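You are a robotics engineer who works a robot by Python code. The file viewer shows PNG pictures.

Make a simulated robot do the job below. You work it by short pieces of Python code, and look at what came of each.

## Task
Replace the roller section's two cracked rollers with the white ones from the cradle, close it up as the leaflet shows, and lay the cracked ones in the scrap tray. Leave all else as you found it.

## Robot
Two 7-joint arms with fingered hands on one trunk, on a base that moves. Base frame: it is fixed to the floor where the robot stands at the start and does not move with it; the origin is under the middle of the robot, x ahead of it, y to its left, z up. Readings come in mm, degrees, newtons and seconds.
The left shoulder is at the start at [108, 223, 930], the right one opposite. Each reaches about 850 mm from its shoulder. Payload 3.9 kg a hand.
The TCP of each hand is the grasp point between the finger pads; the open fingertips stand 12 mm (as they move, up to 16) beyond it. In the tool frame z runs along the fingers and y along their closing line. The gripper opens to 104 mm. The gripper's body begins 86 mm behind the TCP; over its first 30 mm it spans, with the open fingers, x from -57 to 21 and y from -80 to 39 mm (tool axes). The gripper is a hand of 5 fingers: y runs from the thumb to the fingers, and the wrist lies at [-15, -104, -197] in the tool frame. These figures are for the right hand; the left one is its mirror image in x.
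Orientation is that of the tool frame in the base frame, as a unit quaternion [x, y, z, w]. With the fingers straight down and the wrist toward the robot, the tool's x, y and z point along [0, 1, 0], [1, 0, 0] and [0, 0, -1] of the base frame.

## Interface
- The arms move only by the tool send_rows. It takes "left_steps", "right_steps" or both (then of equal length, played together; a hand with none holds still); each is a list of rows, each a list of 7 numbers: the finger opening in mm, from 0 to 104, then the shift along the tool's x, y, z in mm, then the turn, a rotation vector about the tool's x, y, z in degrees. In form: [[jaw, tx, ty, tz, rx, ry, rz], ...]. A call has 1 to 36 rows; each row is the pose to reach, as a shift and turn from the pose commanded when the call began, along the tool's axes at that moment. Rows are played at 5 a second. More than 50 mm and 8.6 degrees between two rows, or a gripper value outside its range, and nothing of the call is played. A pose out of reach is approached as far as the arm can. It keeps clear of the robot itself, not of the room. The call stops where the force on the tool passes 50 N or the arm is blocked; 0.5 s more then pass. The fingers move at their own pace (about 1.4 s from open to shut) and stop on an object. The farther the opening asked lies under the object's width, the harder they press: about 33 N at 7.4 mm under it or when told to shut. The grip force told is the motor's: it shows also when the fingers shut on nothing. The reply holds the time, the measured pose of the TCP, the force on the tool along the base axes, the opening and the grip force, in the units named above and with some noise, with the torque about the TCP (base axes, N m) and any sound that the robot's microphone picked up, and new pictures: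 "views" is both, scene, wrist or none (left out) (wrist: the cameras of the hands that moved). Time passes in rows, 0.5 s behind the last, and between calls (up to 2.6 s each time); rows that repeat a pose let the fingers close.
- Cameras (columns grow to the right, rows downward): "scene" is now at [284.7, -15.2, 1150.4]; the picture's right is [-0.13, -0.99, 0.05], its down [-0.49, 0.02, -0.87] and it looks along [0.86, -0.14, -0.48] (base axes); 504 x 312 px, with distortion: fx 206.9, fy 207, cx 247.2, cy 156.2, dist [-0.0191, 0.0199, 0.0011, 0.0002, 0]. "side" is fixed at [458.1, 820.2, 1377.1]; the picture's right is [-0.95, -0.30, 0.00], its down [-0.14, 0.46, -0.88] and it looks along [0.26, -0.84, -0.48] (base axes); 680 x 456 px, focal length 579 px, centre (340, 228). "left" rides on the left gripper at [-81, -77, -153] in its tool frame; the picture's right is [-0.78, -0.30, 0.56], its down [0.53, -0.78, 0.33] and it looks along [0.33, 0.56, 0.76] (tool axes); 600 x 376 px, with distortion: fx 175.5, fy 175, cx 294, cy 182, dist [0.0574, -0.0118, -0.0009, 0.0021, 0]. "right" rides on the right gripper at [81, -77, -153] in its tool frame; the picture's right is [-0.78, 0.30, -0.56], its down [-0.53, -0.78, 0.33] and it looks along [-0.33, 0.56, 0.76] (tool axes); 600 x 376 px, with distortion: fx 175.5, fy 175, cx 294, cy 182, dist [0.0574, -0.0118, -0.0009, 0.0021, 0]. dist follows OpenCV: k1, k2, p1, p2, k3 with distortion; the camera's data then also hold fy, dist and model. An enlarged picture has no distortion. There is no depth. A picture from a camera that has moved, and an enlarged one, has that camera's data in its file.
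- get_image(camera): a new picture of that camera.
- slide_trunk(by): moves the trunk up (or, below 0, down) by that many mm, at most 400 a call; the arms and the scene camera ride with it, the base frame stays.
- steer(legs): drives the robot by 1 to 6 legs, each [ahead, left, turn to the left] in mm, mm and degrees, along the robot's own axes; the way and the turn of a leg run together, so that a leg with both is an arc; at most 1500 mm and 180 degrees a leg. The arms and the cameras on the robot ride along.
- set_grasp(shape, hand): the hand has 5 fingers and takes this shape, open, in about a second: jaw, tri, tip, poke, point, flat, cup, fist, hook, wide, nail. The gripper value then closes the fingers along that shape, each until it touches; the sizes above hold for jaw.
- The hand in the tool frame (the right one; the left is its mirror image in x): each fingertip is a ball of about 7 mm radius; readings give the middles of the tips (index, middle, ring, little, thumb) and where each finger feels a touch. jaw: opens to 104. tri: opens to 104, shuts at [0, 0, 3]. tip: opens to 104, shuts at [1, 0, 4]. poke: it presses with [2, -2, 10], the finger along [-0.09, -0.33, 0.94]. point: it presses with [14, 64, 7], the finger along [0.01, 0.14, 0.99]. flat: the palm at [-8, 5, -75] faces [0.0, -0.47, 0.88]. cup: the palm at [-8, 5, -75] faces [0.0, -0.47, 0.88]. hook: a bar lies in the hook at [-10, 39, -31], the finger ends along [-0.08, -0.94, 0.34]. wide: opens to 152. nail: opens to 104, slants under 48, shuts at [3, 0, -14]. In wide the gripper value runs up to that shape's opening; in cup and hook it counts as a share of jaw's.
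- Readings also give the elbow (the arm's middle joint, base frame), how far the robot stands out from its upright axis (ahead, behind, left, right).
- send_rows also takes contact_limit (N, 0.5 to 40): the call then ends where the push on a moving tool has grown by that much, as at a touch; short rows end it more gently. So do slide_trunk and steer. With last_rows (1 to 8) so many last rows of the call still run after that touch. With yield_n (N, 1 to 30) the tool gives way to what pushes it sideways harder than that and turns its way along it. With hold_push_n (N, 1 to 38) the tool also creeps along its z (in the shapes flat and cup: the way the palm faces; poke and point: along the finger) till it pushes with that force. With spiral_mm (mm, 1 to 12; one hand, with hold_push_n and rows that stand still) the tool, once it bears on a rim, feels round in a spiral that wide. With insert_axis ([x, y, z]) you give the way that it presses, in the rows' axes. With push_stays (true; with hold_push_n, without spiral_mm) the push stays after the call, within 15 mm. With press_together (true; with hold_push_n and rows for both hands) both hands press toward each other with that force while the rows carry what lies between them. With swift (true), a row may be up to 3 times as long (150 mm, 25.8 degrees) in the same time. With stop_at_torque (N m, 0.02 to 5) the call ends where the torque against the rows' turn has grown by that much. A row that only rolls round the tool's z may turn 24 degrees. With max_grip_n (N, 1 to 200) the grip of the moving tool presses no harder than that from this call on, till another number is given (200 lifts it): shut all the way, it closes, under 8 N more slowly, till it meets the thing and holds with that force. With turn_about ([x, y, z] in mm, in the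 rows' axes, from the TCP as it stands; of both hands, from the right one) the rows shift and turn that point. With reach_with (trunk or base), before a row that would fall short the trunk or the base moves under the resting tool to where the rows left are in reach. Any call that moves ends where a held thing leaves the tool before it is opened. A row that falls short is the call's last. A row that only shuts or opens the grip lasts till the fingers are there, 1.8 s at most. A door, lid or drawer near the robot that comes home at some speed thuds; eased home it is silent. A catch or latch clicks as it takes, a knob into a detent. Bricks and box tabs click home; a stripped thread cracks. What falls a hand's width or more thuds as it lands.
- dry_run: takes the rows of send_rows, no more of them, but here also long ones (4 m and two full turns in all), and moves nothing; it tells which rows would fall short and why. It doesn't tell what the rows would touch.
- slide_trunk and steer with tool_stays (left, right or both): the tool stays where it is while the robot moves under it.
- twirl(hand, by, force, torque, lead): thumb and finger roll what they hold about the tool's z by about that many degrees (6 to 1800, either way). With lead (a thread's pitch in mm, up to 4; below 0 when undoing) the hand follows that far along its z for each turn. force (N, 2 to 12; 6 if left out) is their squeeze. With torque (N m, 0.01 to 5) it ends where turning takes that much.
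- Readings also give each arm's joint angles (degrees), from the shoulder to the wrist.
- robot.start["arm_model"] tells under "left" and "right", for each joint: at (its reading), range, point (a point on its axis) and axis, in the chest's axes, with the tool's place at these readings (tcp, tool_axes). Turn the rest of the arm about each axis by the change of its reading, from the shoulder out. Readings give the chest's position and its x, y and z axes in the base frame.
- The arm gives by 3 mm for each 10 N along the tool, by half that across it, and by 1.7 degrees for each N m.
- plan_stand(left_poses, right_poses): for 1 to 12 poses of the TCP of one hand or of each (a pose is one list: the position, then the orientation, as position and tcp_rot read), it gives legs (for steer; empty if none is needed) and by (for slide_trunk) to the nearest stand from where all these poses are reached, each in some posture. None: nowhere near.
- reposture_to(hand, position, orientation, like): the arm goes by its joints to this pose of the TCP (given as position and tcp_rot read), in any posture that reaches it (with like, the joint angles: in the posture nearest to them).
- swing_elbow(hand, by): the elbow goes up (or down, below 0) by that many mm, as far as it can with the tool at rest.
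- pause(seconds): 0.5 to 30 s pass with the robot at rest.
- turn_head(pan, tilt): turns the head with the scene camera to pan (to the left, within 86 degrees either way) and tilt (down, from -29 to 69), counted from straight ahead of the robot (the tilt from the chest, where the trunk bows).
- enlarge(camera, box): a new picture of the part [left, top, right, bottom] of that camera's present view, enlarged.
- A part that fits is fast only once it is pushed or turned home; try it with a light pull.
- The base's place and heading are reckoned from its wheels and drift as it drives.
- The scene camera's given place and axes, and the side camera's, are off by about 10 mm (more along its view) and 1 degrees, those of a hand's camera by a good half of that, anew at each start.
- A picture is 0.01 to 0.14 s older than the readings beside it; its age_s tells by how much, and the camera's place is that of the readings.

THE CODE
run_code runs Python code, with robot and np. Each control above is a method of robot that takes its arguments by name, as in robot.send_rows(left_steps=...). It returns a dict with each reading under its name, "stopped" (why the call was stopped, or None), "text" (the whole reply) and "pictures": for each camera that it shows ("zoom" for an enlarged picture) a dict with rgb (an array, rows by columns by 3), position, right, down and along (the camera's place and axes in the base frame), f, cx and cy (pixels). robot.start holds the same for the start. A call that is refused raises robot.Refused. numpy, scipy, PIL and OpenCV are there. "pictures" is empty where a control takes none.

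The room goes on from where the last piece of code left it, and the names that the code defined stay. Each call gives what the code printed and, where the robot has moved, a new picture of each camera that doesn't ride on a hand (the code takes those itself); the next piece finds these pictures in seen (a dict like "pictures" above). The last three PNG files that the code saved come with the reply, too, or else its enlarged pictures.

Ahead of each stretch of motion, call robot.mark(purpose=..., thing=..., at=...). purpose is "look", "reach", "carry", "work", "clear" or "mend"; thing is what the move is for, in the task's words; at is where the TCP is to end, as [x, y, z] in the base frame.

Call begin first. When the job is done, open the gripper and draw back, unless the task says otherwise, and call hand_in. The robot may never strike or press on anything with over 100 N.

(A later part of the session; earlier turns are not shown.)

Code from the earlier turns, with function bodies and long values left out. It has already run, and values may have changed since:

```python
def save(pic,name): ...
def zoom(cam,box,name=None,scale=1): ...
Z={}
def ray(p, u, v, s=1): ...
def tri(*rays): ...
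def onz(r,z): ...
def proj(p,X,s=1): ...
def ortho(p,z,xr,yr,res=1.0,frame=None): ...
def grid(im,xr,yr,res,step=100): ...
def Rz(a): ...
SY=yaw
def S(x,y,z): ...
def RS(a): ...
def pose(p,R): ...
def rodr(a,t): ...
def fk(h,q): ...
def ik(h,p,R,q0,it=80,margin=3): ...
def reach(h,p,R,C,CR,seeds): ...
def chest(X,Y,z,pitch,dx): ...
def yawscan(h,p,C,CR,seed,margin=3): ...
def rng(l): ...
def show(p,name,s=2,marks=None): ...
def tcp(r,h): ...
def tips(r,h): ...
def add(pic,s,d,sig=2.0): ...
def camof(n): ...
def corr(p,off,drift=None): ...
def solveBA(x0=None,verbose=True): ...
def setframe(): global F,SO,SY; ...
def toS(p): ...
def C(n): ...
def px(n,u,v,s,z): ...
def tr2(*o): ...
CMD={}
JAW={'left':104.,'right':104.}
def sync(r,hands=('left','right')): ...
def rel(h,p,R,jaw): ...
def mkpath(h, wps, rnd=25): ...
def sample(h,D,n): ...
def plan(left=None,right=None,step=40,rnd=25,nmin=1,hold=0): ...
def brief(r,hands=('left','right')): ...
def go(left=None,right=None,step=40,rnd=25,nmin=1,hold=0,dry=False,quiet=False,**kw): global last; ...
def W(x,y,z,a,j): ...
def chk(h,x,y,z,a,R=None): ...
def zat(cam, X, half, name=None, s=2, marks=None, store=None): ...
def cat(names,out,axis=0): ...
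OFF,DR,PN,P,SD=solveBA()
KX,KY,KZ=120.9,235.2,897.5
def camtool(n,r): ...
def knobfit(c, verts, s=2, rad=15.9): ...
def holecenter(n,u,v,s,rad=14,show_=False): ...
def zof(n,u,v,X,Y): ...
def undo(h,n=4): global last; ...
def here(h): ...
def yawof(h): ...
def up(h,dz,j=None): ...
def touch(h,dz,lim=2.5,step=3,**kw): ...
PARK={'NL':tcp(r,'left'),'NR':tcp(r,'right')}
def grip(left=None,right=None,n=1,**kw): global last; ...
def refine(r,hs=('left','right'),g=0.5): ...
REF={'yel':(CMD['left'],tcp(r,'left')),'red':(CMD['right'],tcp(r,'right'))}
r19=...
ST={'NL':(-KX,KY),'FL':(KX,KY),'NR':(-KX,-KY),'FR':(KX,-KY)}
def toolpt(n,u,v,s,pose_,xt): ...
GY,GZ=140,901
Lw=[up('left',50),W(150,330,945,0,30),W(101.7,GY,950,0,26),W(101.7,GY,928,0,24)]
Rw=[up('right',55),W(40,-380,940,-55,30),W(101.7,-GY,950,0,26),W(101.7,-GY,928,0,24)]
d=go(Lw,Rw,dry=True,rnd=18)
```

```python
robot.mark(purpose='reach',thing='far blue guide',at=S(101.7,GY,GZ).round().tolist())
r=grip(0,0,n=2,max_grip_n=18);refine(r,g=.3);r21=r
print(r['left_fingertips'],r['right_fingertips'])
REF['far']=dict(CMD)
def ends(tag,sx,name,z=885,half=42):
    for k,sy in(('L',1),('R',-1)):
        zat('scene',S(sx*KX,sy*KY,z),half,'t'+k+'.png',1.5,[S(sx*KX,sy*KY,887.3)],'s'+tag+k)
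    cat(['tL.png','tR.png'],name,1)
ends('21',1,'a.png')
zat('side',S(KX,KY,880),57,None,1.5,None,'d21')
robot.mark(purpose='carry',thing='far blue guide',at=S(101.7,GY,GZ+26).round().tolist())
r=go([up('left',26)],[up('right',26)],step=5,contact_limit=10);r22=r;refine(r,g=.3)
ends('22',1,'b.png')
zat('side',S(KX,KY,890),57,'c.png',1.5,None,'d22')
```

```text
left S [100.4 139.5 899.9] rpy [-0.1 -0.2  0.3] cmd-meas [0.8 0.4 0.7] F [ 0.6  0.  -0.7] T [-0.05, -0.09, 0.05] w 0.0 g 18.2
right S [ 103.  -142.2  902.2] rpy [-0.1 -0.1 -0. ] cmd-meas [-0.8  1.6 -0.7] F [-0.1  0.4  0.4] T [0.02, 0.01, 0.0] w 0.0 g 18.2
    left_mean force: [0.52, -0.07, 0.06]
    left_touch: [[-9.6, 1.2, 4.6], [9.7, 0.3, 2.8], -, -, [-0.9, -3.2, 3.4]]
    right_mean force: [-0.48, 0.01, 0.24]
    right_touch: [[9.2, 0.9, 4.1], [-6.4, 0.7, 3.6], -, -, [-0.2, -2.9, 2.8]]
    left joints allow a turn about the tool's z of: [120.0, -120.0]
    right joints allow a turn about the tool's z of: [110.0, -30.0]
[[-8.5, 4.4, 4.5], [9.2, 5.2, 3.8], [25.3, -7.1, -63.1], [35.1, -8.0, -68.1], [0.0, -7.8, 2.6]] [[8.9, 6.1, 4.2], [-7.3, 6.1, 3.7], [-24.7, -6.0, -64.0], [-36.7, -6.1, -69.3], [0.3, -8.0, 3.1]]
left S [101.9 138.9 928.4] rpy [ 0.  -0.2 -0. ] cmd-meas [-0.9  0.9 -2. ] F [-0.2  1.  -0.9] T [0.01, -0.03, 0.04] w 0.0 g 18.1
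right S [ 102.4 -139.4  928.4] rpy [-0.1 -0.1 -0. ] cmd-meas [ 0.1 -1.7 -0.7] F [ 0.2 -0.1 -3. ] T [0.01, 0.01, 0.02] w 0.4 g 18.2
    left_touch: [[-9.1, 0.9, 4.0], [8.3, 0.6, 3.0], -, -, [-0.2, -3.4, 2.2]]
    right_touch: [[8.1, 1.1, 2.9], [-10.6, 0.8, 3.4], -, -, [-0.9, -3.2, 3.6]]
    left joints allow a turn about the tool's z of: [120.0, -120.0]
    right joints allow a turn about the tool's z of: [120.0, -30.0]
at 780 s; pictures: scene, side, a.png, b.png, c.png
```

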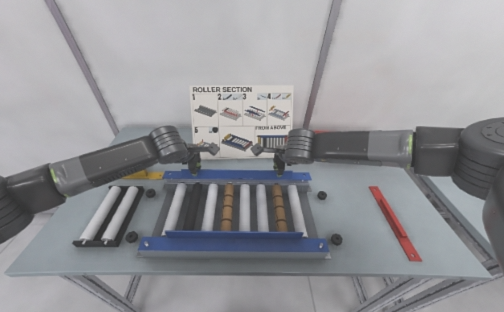

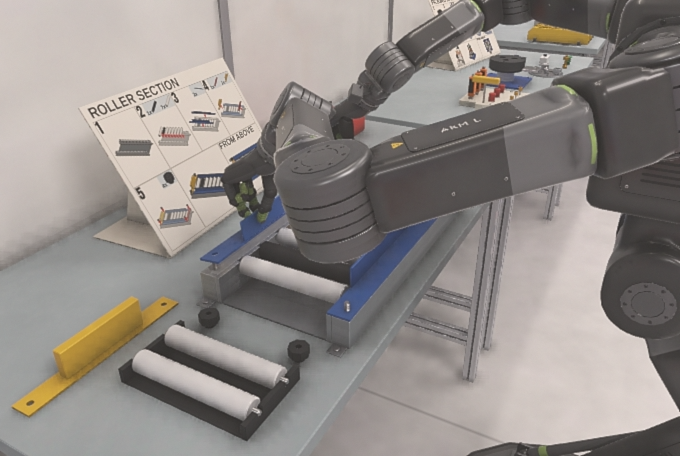

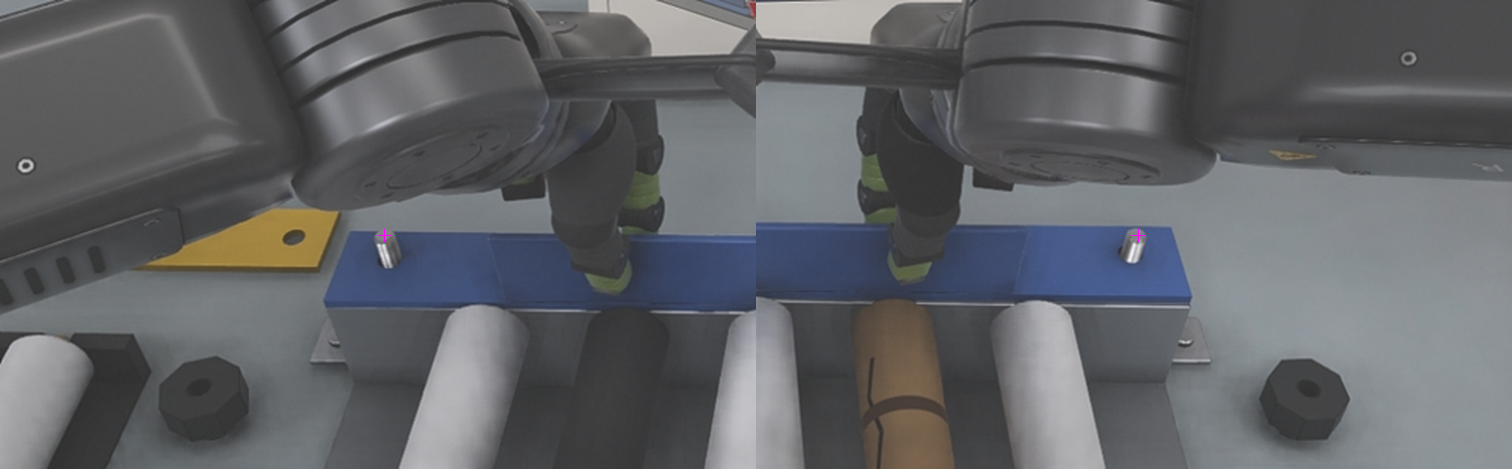

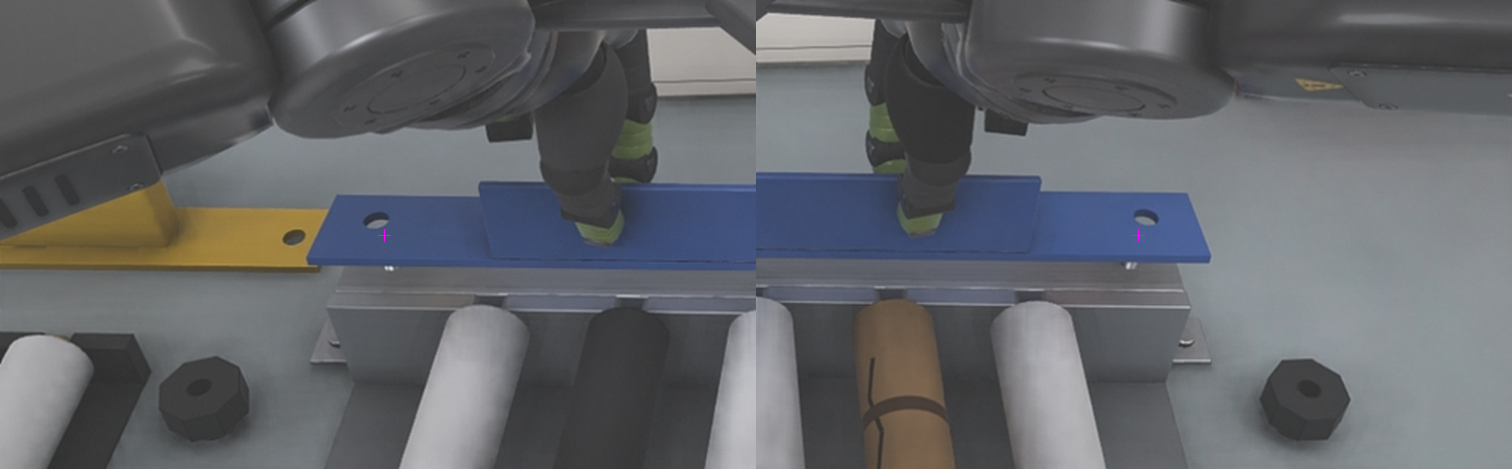

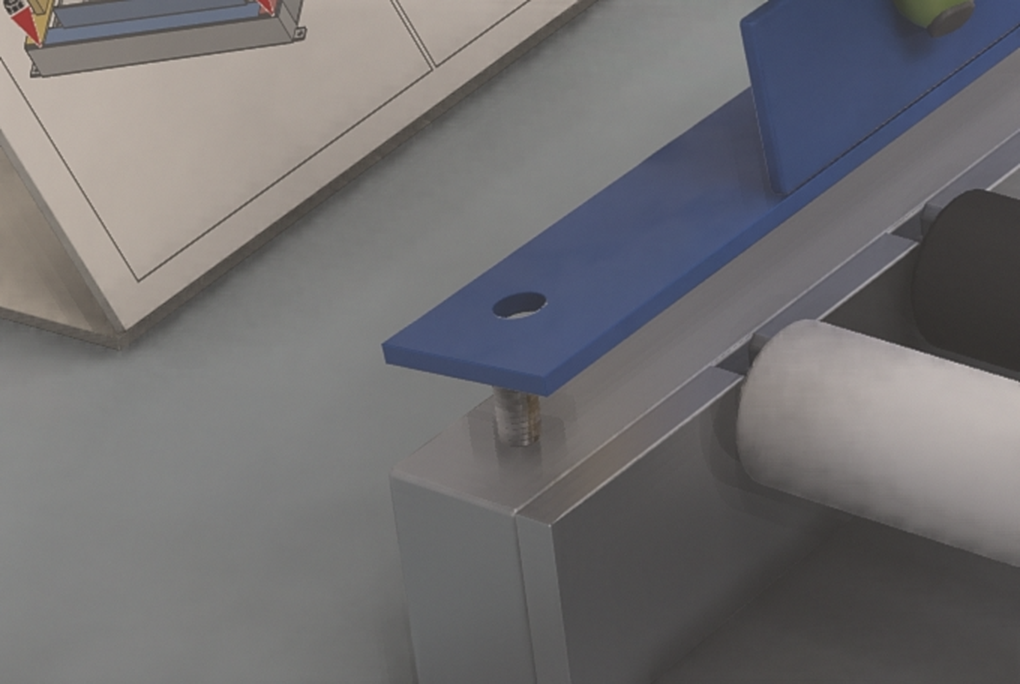

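```python
def sh(h,dx,dy,dz,j=None): return (CMD[h][0]+Rz(SY)@np.array([dx,dy,dz],float),CMD[h][1],JAW[h] if j is None else j)
def both(ds,j=None,**kw): return go([sh('left',*d,j) for d in ds],[sh('right',*d,j) for d in ds],**kw)
robot.mark(purpose='carry',thing='far blue guide',at=S(222,GY,851).round().tolist())
ds=[(70,0,0),(120,0,-25),(120,0,-65)]
d=both(ds,dry=True,rnd=15,step=25)
if 'every row' in d['text']:
    r=both(ds,rnd=15,step=25)
    r=both([(0,0,-16)],step=3,contact_limit=3.5);r23=r
    PARK['far']=dict(CMD)
    zat('side',S(230,200,835),80,'b.png',1.5,None,'d23')
```

```text
9 rows: every row is in reach
left fingertips at the last pose, as now bent (base frame): [[967.0, 10.0, 857.0], [971.0, 28.0, 859.0], [963.0, 46.0, 927.0], [964.0, 58.0, 932.0], [956.0, 22.0, 859.0]]
right fingertips at the last pose, as now bent (base frame): [[918.0, -247.0, 858.0], [914.0, -266.0, 858.0], [900.0, -277.0, 927.0], [897.0, -289.0, 933.0], [902.0, -253.0, 859.0]]
left S [222.3 140.6 861.1] rpy [ 0.1 -0.1 -0. ] cmd-meas [-1.  -1.   0.9] F [ 0.7  2.4 -1.8] T [0.04, 0.04, 0.11] w 0.0 g 17.7
right S [ 223.2 -140.3  862.1] rpy [-0.1 -0.1 -0. ] cmd-meas [-0.7 -0.3  0.8] F [ 0.1 -2.4 -1.6] T [-0.0, 0.01, -0.01] w 0.2 g 18.0
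    left_touch: [[-13.2, -0.2, 3.0], [9.6, 1.1, 2.1], -, -, [-1.1, -4.1, 3.7]]
    right_touch: [[7.9, 0.5, 2.5], [-5.7, 0.2, 3.2], -, -, [0.3, -3.2, 3.1]]
    left joints allow a turn about the tool's z of: [40.0, -50.0]
    right joints allow a turn about the tool's z of: [40.0, -20.0]
STOPPED: stopped in row 7 (left hand): the force on the tool changed by as much as was asked; the commanded pose now lies on the row's line, as far along as the tool got
left S [222.3 138.7 850.7] rpy [-0.1 -0.1 -0.1] cmd-meas [0. 0. 0.] F [0.3 1.6 0.2] T [0.05, -0.02, 0.07] w 0.0 g 17.6
right S [ 224.6 -139.8  851.8] rpy [ 0.1 -0.1 -0. ] cmd-meas [0. 0. 0.] F [-0.5 -1.2 -1.2] T [-0.02, -0.05, -0.01] w 0.2 g 17.9
    left_touch: [[-10.2, -0.3, 6.1], [10.0, -0.4, 3.1], -, -, [-0.1, -4.0, 2.8]]
    right_touch: [[8.0, 0.9, 4.5], [-8.0, 0.6, 2.0], -, -, [-0.2, -2.7, 3.4]]
    left joints allow a turn about the tool's z of: [30.0, -40.0]
    right joints allow a turn about the tool's z of: [40.0, -20.0]
    stopped in row 7 (left hand): the force on the tool changed by as much as was asked; the commanded pose now lies on the row's line, as far along as the tool got
at 784 s; pictures: scene, side, b.png
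```

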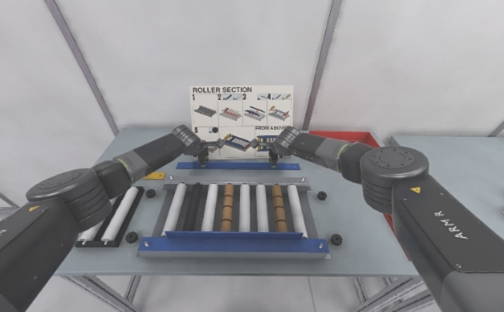

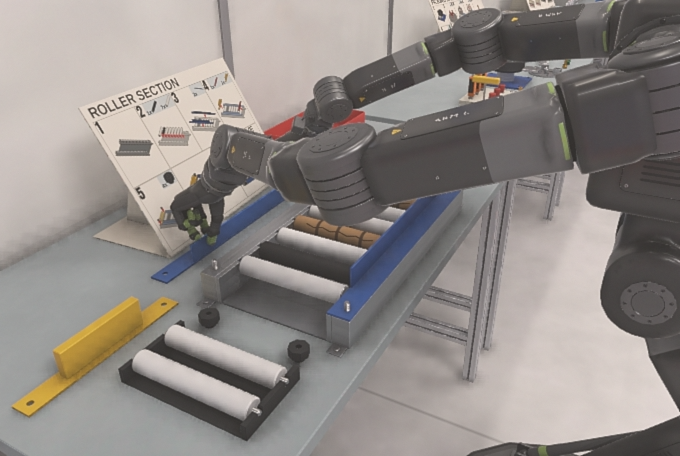

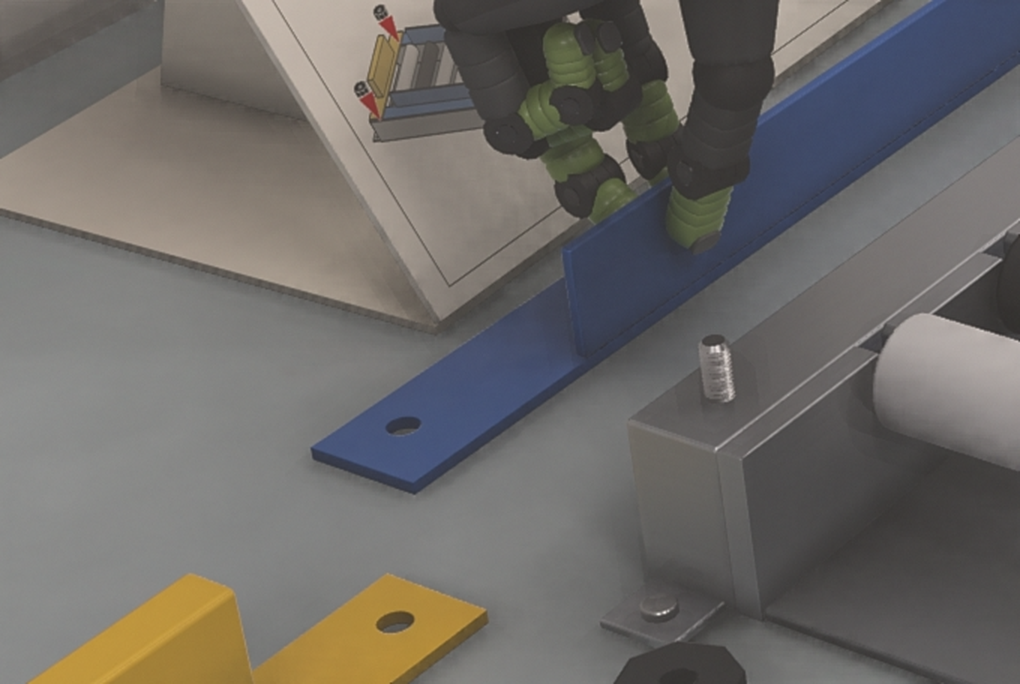

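```python
robot.mark(purpose='clear',thing='far blue guide',at=S(222,GY,900).round().tolist())
r=grip(20,20);refine(r,g=.5);PARK['far']=dict(CMD)
robot.mark(purpose='reach',thing='near blue guide',at=S(-101.3,GY,GZ).round().tolist())
Lw=[up('left',70),W(130,GY,945,0,22),W(-70,GY,950,0,24),W(-101.3,GY,945,0,24),W(-101.3,GY,926,0,22)]
Rw=[up('right',70),W(130,-GY,945,0,22),W(-70,-GY,950,0,24),W(-101.3,-GY,945,0,24),W(-101.3,-GY,926,0,22)]
d=go(Lw,Rw,dry=True,rnd=18)
if 'every row' in d['text']:
    r=go(Lw,Rw,rnd=18,hold=1);refine(r,g=.4)
    r=go([W(-101.3,GY,GZ,0,20)],[W(-101.3,-GY,GZ,0,20)],step=10,hold=1,contact_limit=5);refine(r,g=.3);r24=r
    for h in('left','right'):
        Z[h[0]+'24']=robot.get_image(camera=h)['pictures'][h]
        show(C(h[0]+'24'),h+'.png',2,[S(sx*KX,sy*KY,887.3) for sx in(1,-1) for sy in(1,-1)])
```

```text
left S [221.4 138.1 850.7] rpy [-0.1 -0.1 -0.3] cmd-meas [0.9 0.6 0. ] F [-0.4 -0.8 -0.6] T [-0.04, 0.05, 0.03] w 20.2 g 0.1
right S [ 224.1 -139.5  851.4] rpy [ 0.1 -0.1 -0. ] cmd-meas [ 0.5 -0.3  0.4] F [ 0.5 -0.2  0.3] T [-0.02, 0.02, -0.01] w 19.5 g 0.0
    left_mean force: [0.14, -0.25, 0.11]
    right_mean force: [-0.04, -0.03, 0.11]
    left joints allow a turn about the tool's z of: [30.0, -40.0]
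    right joints allow a turn about the tool's z of: [40.0, -20.0]
12 rows: every row is in reach
left fingertips at the last pose, as now bent (base frame): [[661.0, 72.0, 922.0], [665.0, 89.0, 922.0], [644.0, 109.0, 982.0], [644.0, 121.0, 989.0], [629.0, 87.0, 923.0]]
right fingertips at the last pose, as now bent (base frame): [[609.0, -186.0, 921.0], [606.0, -201.0, 921.0], [579.0, -213.0, 980.0], [575.0, -225.0, 987.0], [573.0, -187.0, 922.0]]
left S [-102.6  140.   927.5] rpy [0.1 0.1 0.3] cmd-meas [ 1.3 -0.  -1.5] F [ 0.3 -0.4 -0.5] T [-0.02, -0.0, 0.01] w 22.3 g 0.0
right S [-104.7 -140.7  925.4] rpy [ 0.  -0.2 -0. ] cmd-meas [3.4 0.7 0.6] F [ 0.2  0.4 -0.3] T [0.0, 0.0, -0.03] w 22.3 g 0.1
    left joints allow a turn about the tool's z of: [250.0, -80.0]
    right joints allow a turn about the tool's z of: [290.0, -60.0]
left S [-100.9  140.   900.3] rpy [ 0.1  0.1 -0.1] cmd-meas [-0.4  0.   0.7] F [-0.  -0.3  0. ] T [-0.02, 0.01, 0.02] w 20.3 g 0.1
right S [-101.1 -138.4  899.4] rpy [ 0.  -0.2 -0. ] cmd-meas [-0.2 -1.6  1.6] F [-0.4  0.2  0.2] T [-0.04, 0.04, -0.02] w 20.0 g 0.2
    left joints allow a turn about the tool's z of: [250.0, -80.0]
    right joints allow a turn about the tool's z of: [290.0, -60.0]
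at 790 s; pictures: scene, side, left.png, right.png
```

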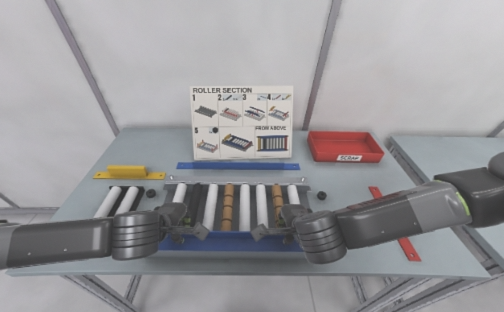

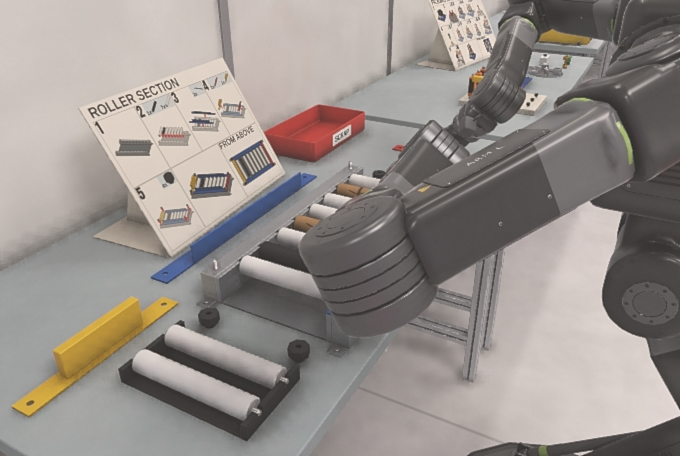

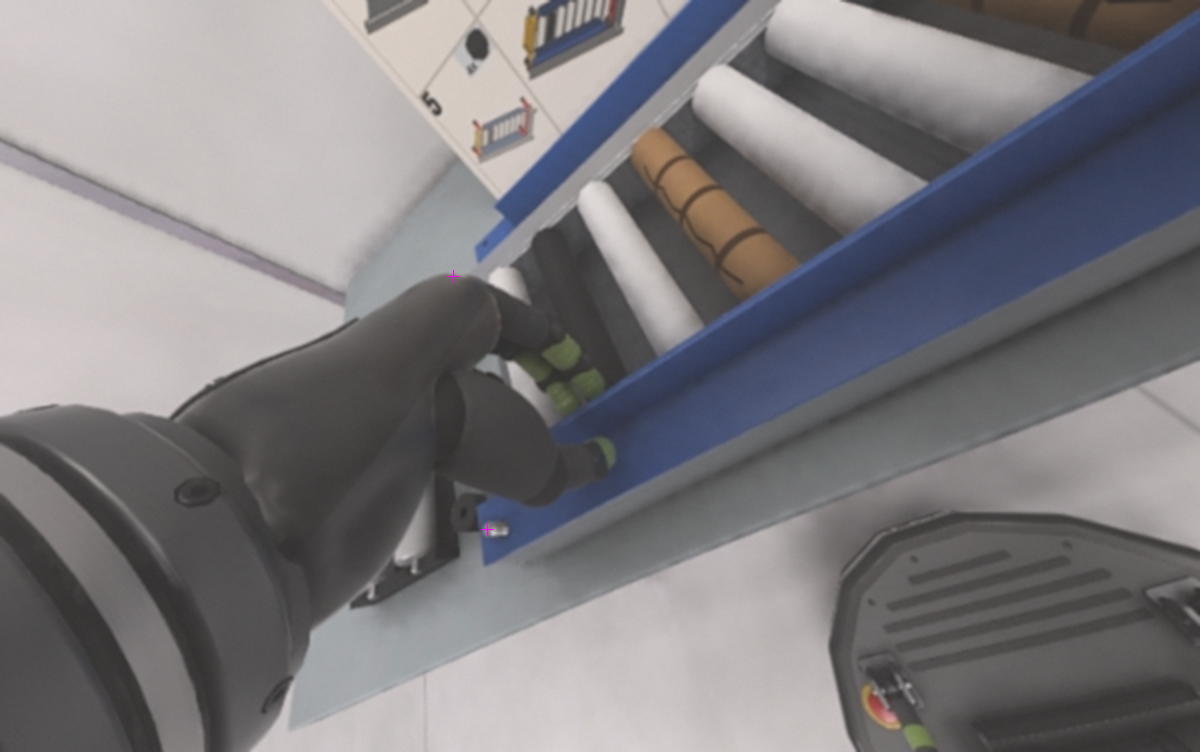

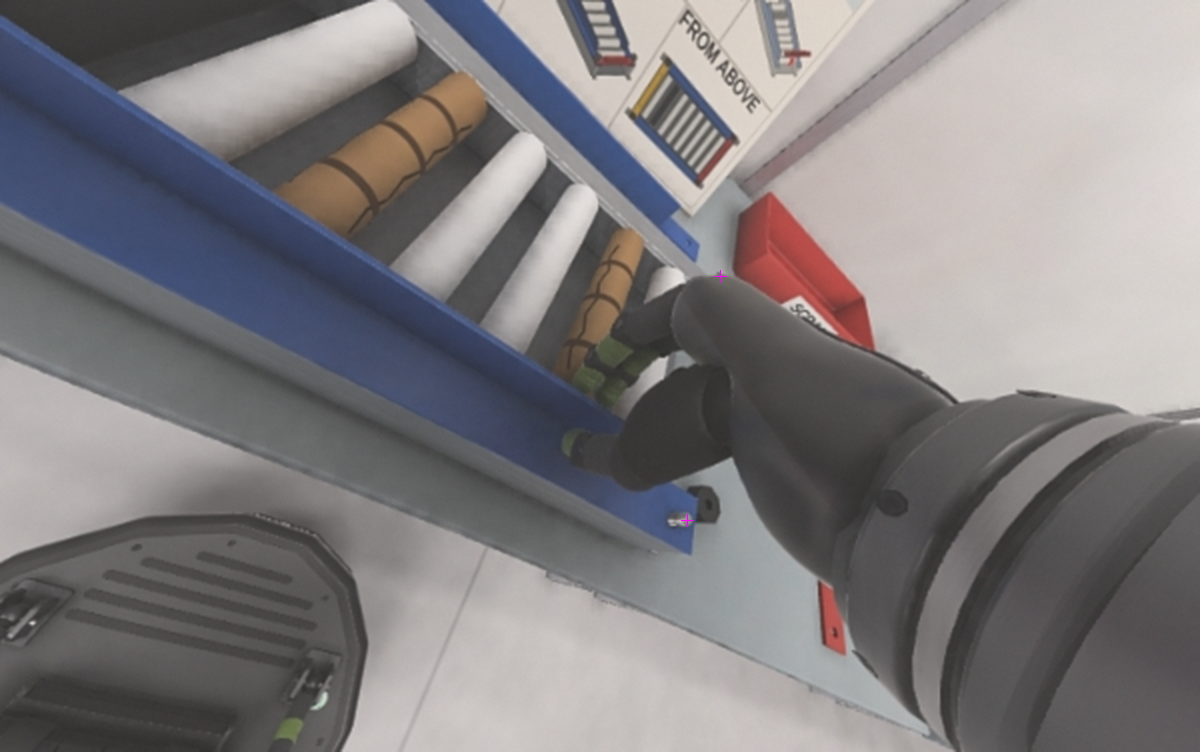

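```python
robot.mark(purpose='reach',thing='near blue guide',at=S(-101.3,GY,GZ).round().tolist())
r=grip(0,0,n=2,max_grip_n=18);refine(r,g=.25);r25=r
REF['near']=dict(CMD)
def nearends(tag,name,z=880):
    for h,sy in(('left',1),('right',-1)):
        zat(h,S(-KX,sy*KY,z),50,'t'+h+'.png',1.5,[S(-KX,sy*KY,887.3)],h[0]+tag)
    cat(['tleft.png','tright.png'],name,0)
nearends('25','a.png')
robot.mark(purpose='carry',thing='near blue guide',at=S(-101.3,GY,GZ+26).round().tolist())
r=go([up('left',26)],[up('right',26)],step=5,contact_limit=10);r26=r;refine(r,g=.25)
nearends('26','b.png',890)
print(px('s19FL',0,0,1.5,820))
```

```text
left S [-101.   139.8  900.1] rpy [-0.1  0.1 -0.1] cmd-meas [-0.1  0.2  0.7] F [ 0.6 -0.5 -0.1] T [-0.04, -0.02, 0.03] w 0.1 g 18.5
right S [-101.2 -138.6  898.9] rpy [-0.1 -0.2 -0. ] cmd-meas [ 0.  -0.9  1.6] F [-0.7  0.3 -1.1] T [0.03, -0.03, -0.03] w 0.2 g 17.7
    left_mean force: [0.19, -0.2, -0.21]
    left_touch: [[-8.3, 2.3, 3.5], [9.0, 1.3, 3.0], -, -, [0.2, -2.0, 3.4]]
    right_mean force: [0.0, 0.17, 0.12]
    right_touch: [[8.0, 1.1, 4.2], [-8.1, 1.5, 2.0], -, -, [0.4, -1.3, 2.5]]
    left joints allow a turn about the tool's z of: [250.0, -80.0]
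    right joints allow a turn about the tool's z of: [290.0, -60.0]
left S [-100.7  140.1  927.8] rpy [-0.1  0.1 -0.1] cmd-meas [-0.4 -0.1 -1.2] F [-0.  -0.4 -1.7] T [-0.05, -0.02, 0.03] w 0.1 g 18.2
right S [-100.2 -139.1  927.7] rpy [ 0.1 -0.2 -0.1] cmd-meas [-1.  -0.2 -1.6] F [-0.7  1.  -1.4] T [-0.01, -0.01, 0.01] w 0.2 g 17.9
    left_touch: [[-8.7, 1.4, 4.7], [8.8, 2.4, 3.1], -, -, [0.1, -1.7, 3.1]]
    right_touch: [[8.0, 2.9, 3.5], [-7.4, 2.7, 3.4], -, -, [-0.1, -1.7, 2.7]]
    left joints allow a turn about the tool's z of: [250.0, -80.0]
    right joints allow a turn about the tool's z of: [290.0, -60.0]
[324.1 468.9 820. ]
at 794 s; pictures: scene, side, a.png, b.png
```

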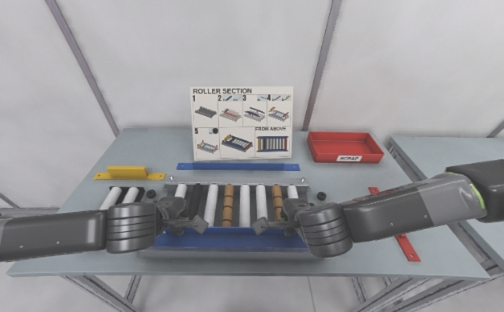

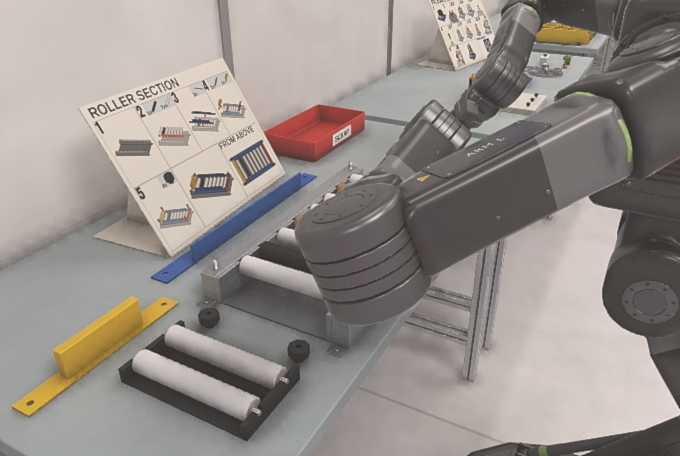

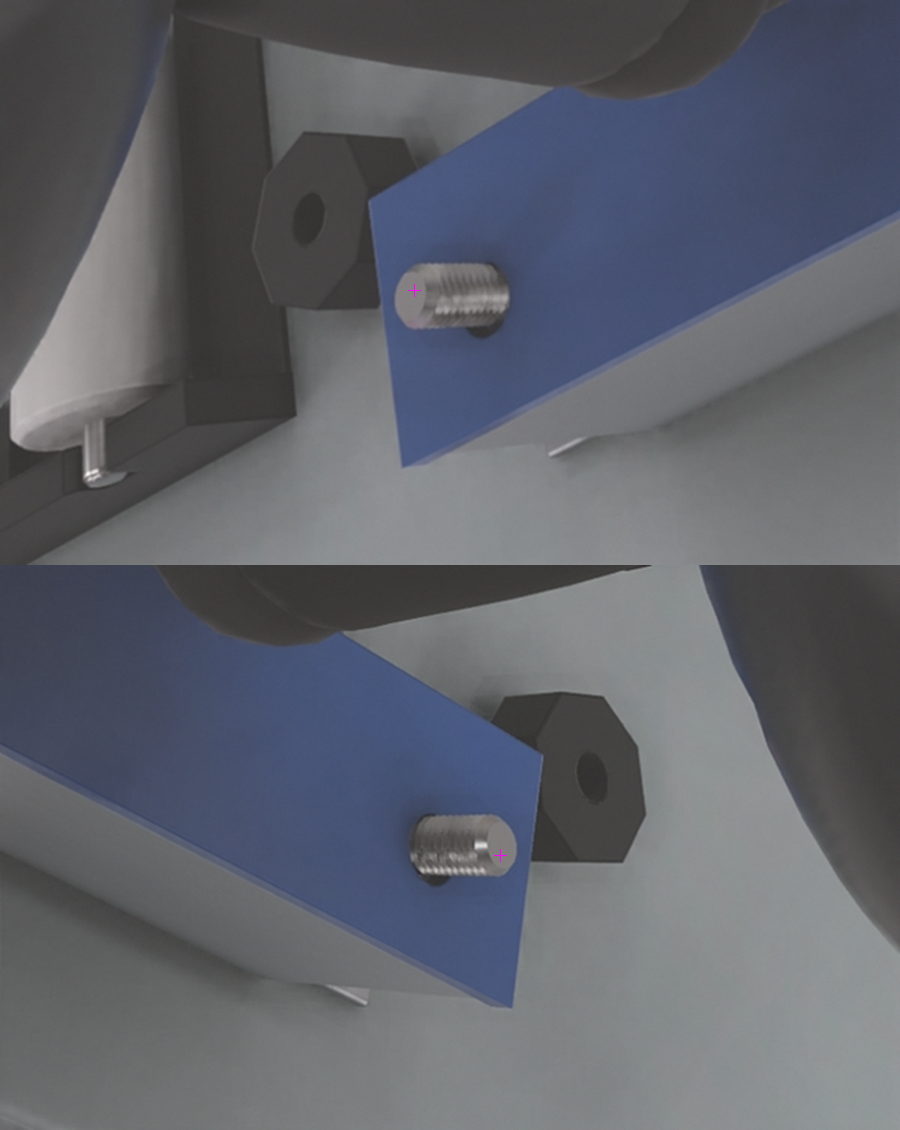

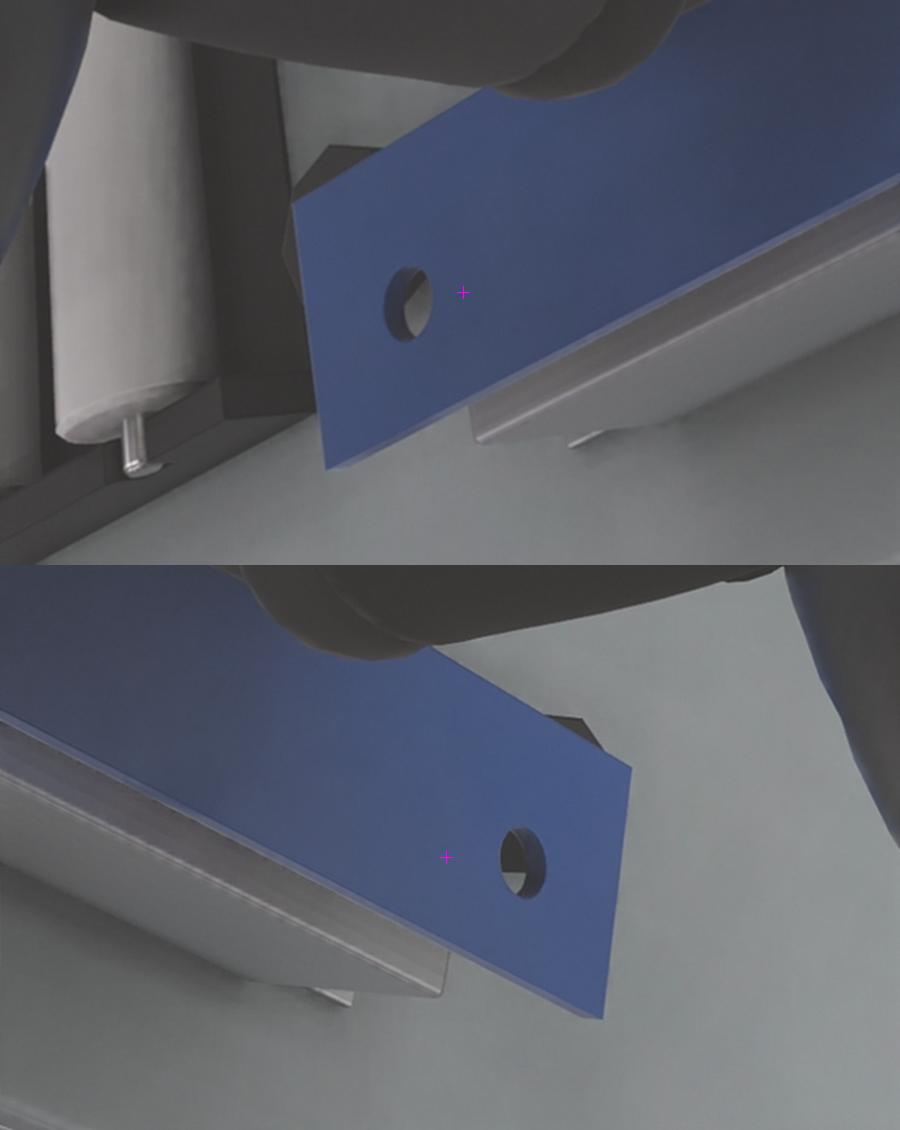

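```python
for k,sy in(('L',1),('R',-1)):
    zat('scene',S(222,sy*200,840),42,'t'+k+'.png',1.5,[S(220,sy*185,860.5),S(220,sy*255,824),S(241.5,sy*KY,824)],'s26'+k)
cat(['tL.png','tR.png'],'a.png',1)
robot.mark(purpose='carry',thing='near blue guide',at=S(178,GY,851).round().tolist())
ds=[(30,0,10),(270,0,10),(279,0,-10),(279,0,-30)]
d=both(ds,dry=True,rnd=12,step=32)
if 'every row' in d['text']:
    r=both(ds,rnd=12,step=32);refine(r,g=.3)
    zat('side',S(180,200,850),80,'b.png',1.5,[S(178-34.5,255,866+4),S(178-34.5,255,820)],'d27')
```

```text
12 rows: every row is in reach
left fingertips at the last pose, as now bent (base frame): [[925.0, 20.0, 891.0], [928.0, 38.0, 893.0], [921.0, 55.0, 962.0], [922.0, 67.0, 968.0], [914.0, 31.0, 893.0]]
right fingertips at the last pose, as now bent (base frame): [[873.0, -238.0, 892.0], [870.0, -254.0, 893.0], [856.0, -268.0, 962.0], [853.0, -280.0, 967.0], [859.0, -243.0, 893.0]]
left S [178.7 138.7 897. ] rpy [ 0.1 -0.1 -0.1] cmd-meas [-0.7  1.3 -0.1] F [ 0.3 -1.6 -2. ] T [0.0, 0.0, 0.09] w 0.1 g 18.1
right S [ 179.1 -139.4  896.3] rpy [-0.1 -0.2 -0. ] cmd-meas [-1.1  0.2  0.2] F [-0.7  1.5 -0.9] T [0.01, -0.01, 0.01] w 0.8 g 18.2
    left_touch: [[-10.8, 1.4, 4.7], [8.4, 0.6, 3.2], -, -, [-0.9, -3.0, 2.7]]
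    right_touch: [[8.3, 1.6, 3.9], [-10.6, 1.3, 3.0], -, -, [-0.3, -2.3, 2.7]]
    left joints allow a turn about the tool's z of: [70.0, -70.0]
    right joints allow a turn about the tool's z of: [70.0, -30.0]
at 797 s; pictures: scene, side, a.png, b.png
```

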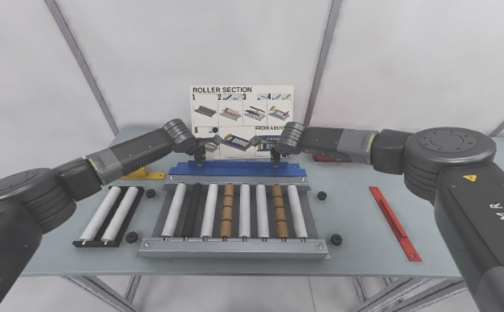

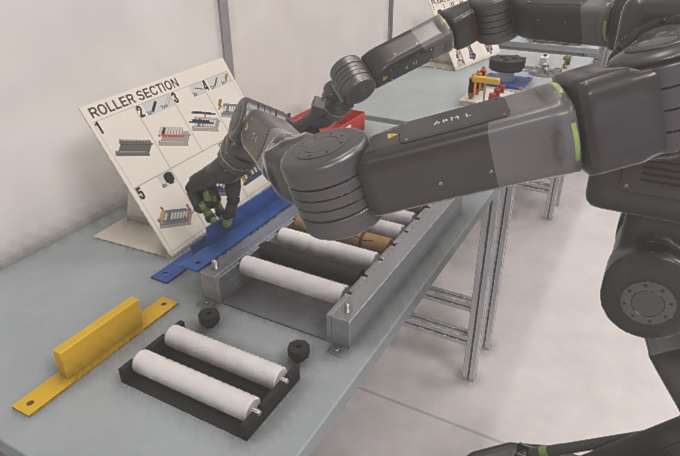

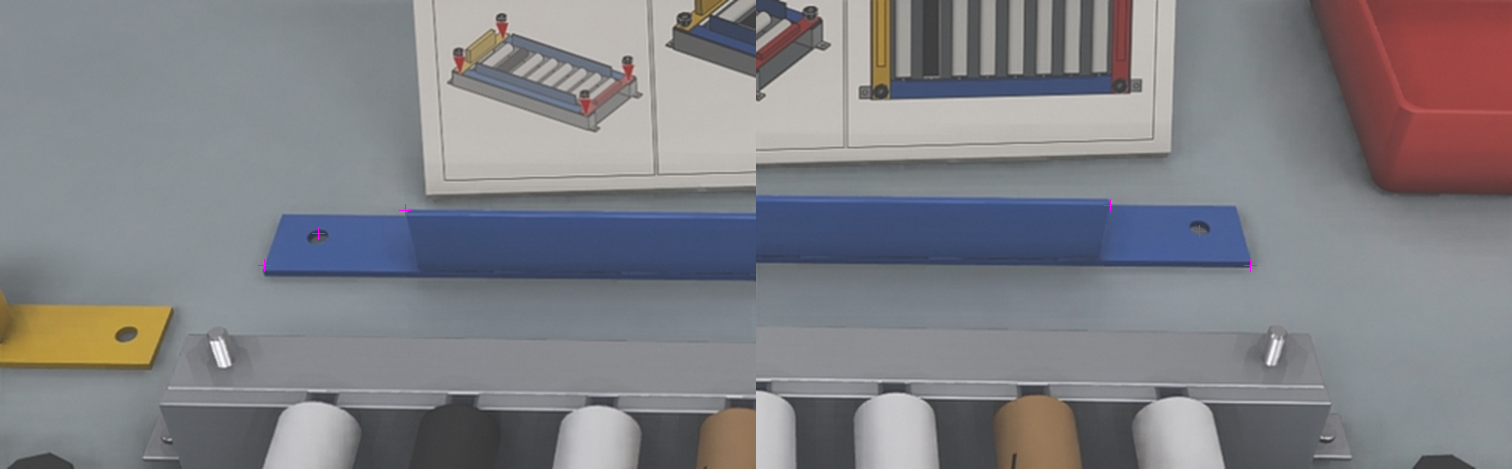

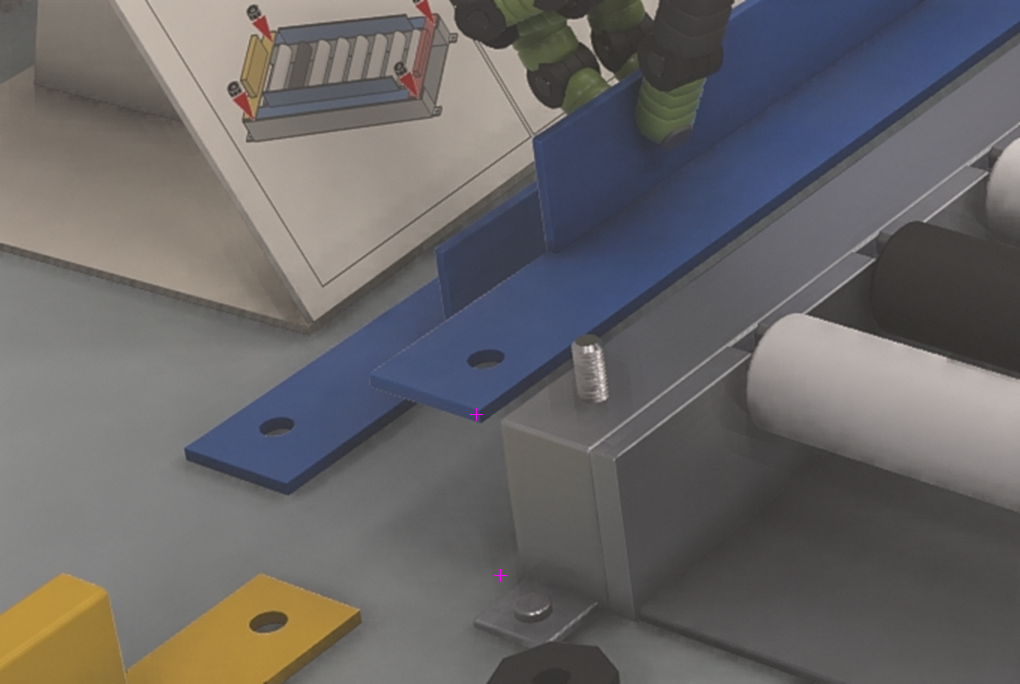

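```python
robot.mark(purpose='carry',thing='near blue guide',at=S(177,GY,851).round().tolist())
r=both([(-1,0,-10),(-1,0,-50)],step=4.5,rnd=3,contact_limit=4);r28=r
PARK['near']=dict(CMD)
zat('side',S(190,180,850),70,'b.png',1.5,None,'d28')
zat('right',S(190,-140,850),70,'a.png',1.5,None,'r28')
```

```text
STOPPED: stopped in row 13 (left hand): the force on the tool changed by as much as was asked; the commanded pose now lies on the row's line, as far along as the tool got
left S [176.9 138.3 851.8] rpy [ 0.1 -0.1 -0.1] cmd-meas [0. 0. 0.] F [-0.3 -1.1 -0.1] T [0.0, -0.02, 0.08] w 0.1 g 17.8
right S [ 175.5 -140.1  850.3] rpy [-0.1 -0.2 -0. ] cmd-meas [0. 0. 0.] F [-0.2  0.1 -0.6] T [-0.01, -0.03, -0.01] w 0.8 g 18.6
    left_touch: [[-10.0, 1.0, 4.9], [8.6, 1.2, 5.1], -, -, [-0.8, -2.5, 3.9]]
    right_touch: [[7.2, 1.8, 4.4], [-9.5, 1.9, 2.9], -, -, [-0.9, -1.6, 2.2]]
    left joints allow a turn about the tool's z of: [70.0, -70.0]
    right joints allow a turn about the tool's z of: [60.0, -20.0]
    stopped in row 13 (left hand): the force on the tool changed by as much as was asked; the commanded pose now lies on the row's line, as far along as the tool got
at 800 s; pictures: scene, side, b.png, a.png
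```

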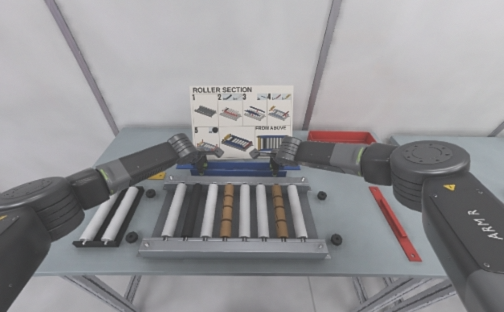

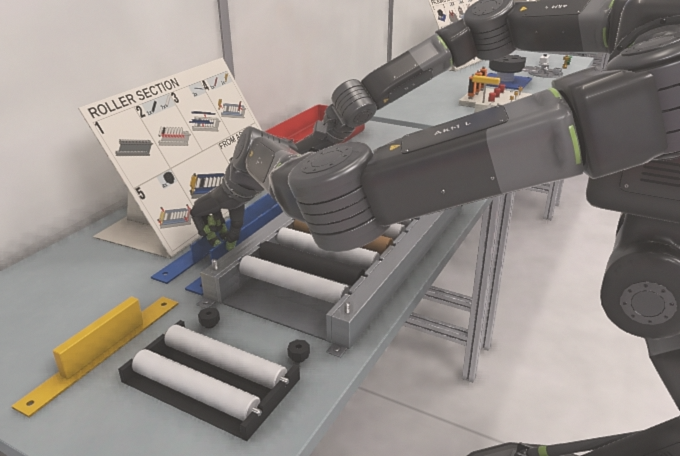

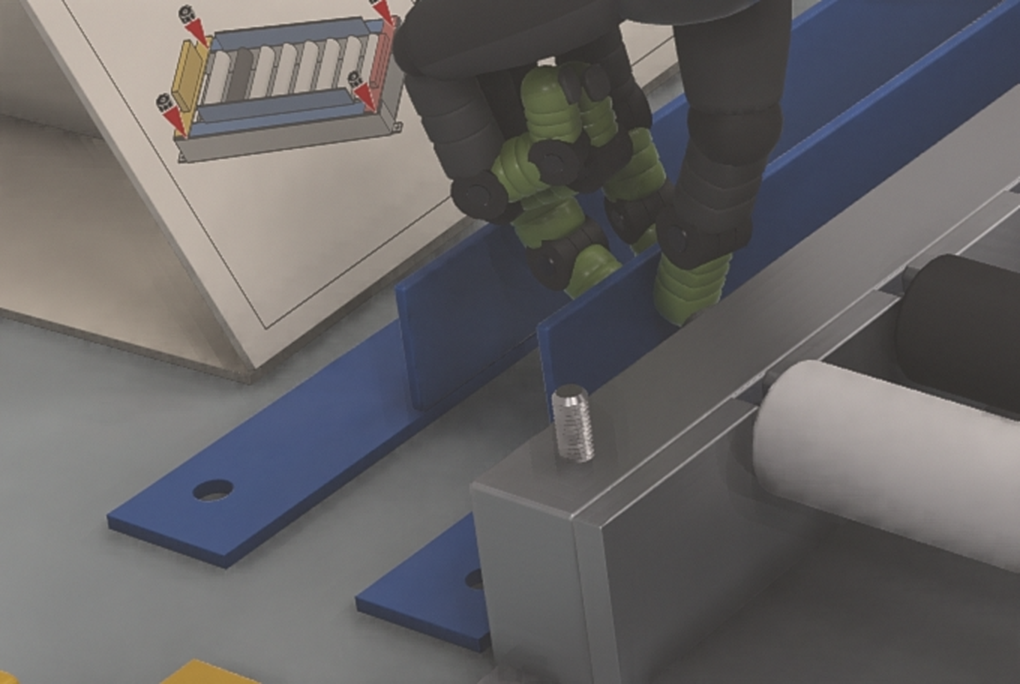

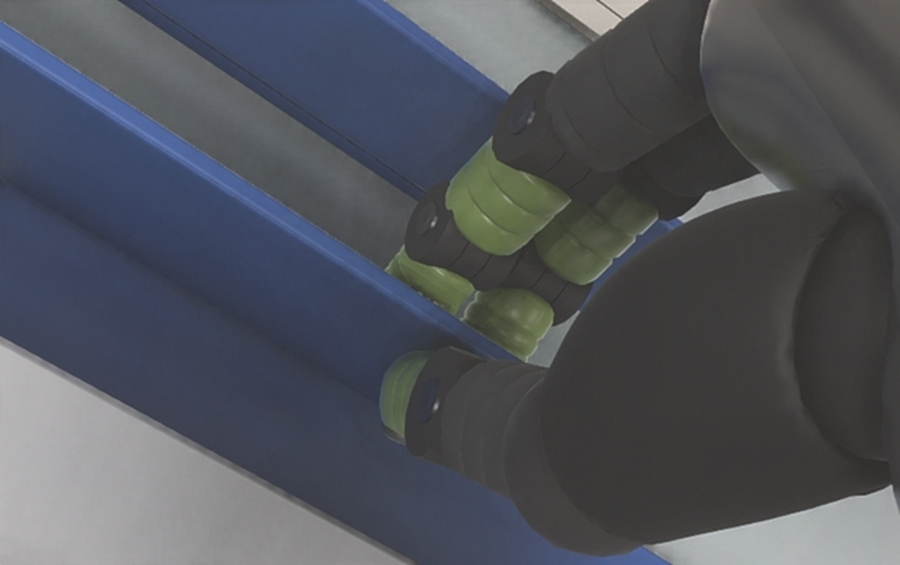

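```python
mk=[S(sx*x,y,870.2) for y in(27.5,-137.5) for sx in(1,-1) for x in(99.5,107)]
zat('scene',S(-100,-55,866),48,'t1.png',2.4,mk,'s28n');zat('scene',S(100,-55,866),48,'t2.png',2.4,mk,'s28f')
cat(['t2.png','t1.png'],'a.png')
zat('side',S(-100,140,866),57,'b.png',1.7,None,'d28n')
zat('scene',S(0,400,842),62,'c.png',2.4,[S(x,y,841.6) for x in(-104,104) for y in(370.1,431.2)],'s28c')
```

```text
at 800 s; pictures: a.png, b.png, c.png
```

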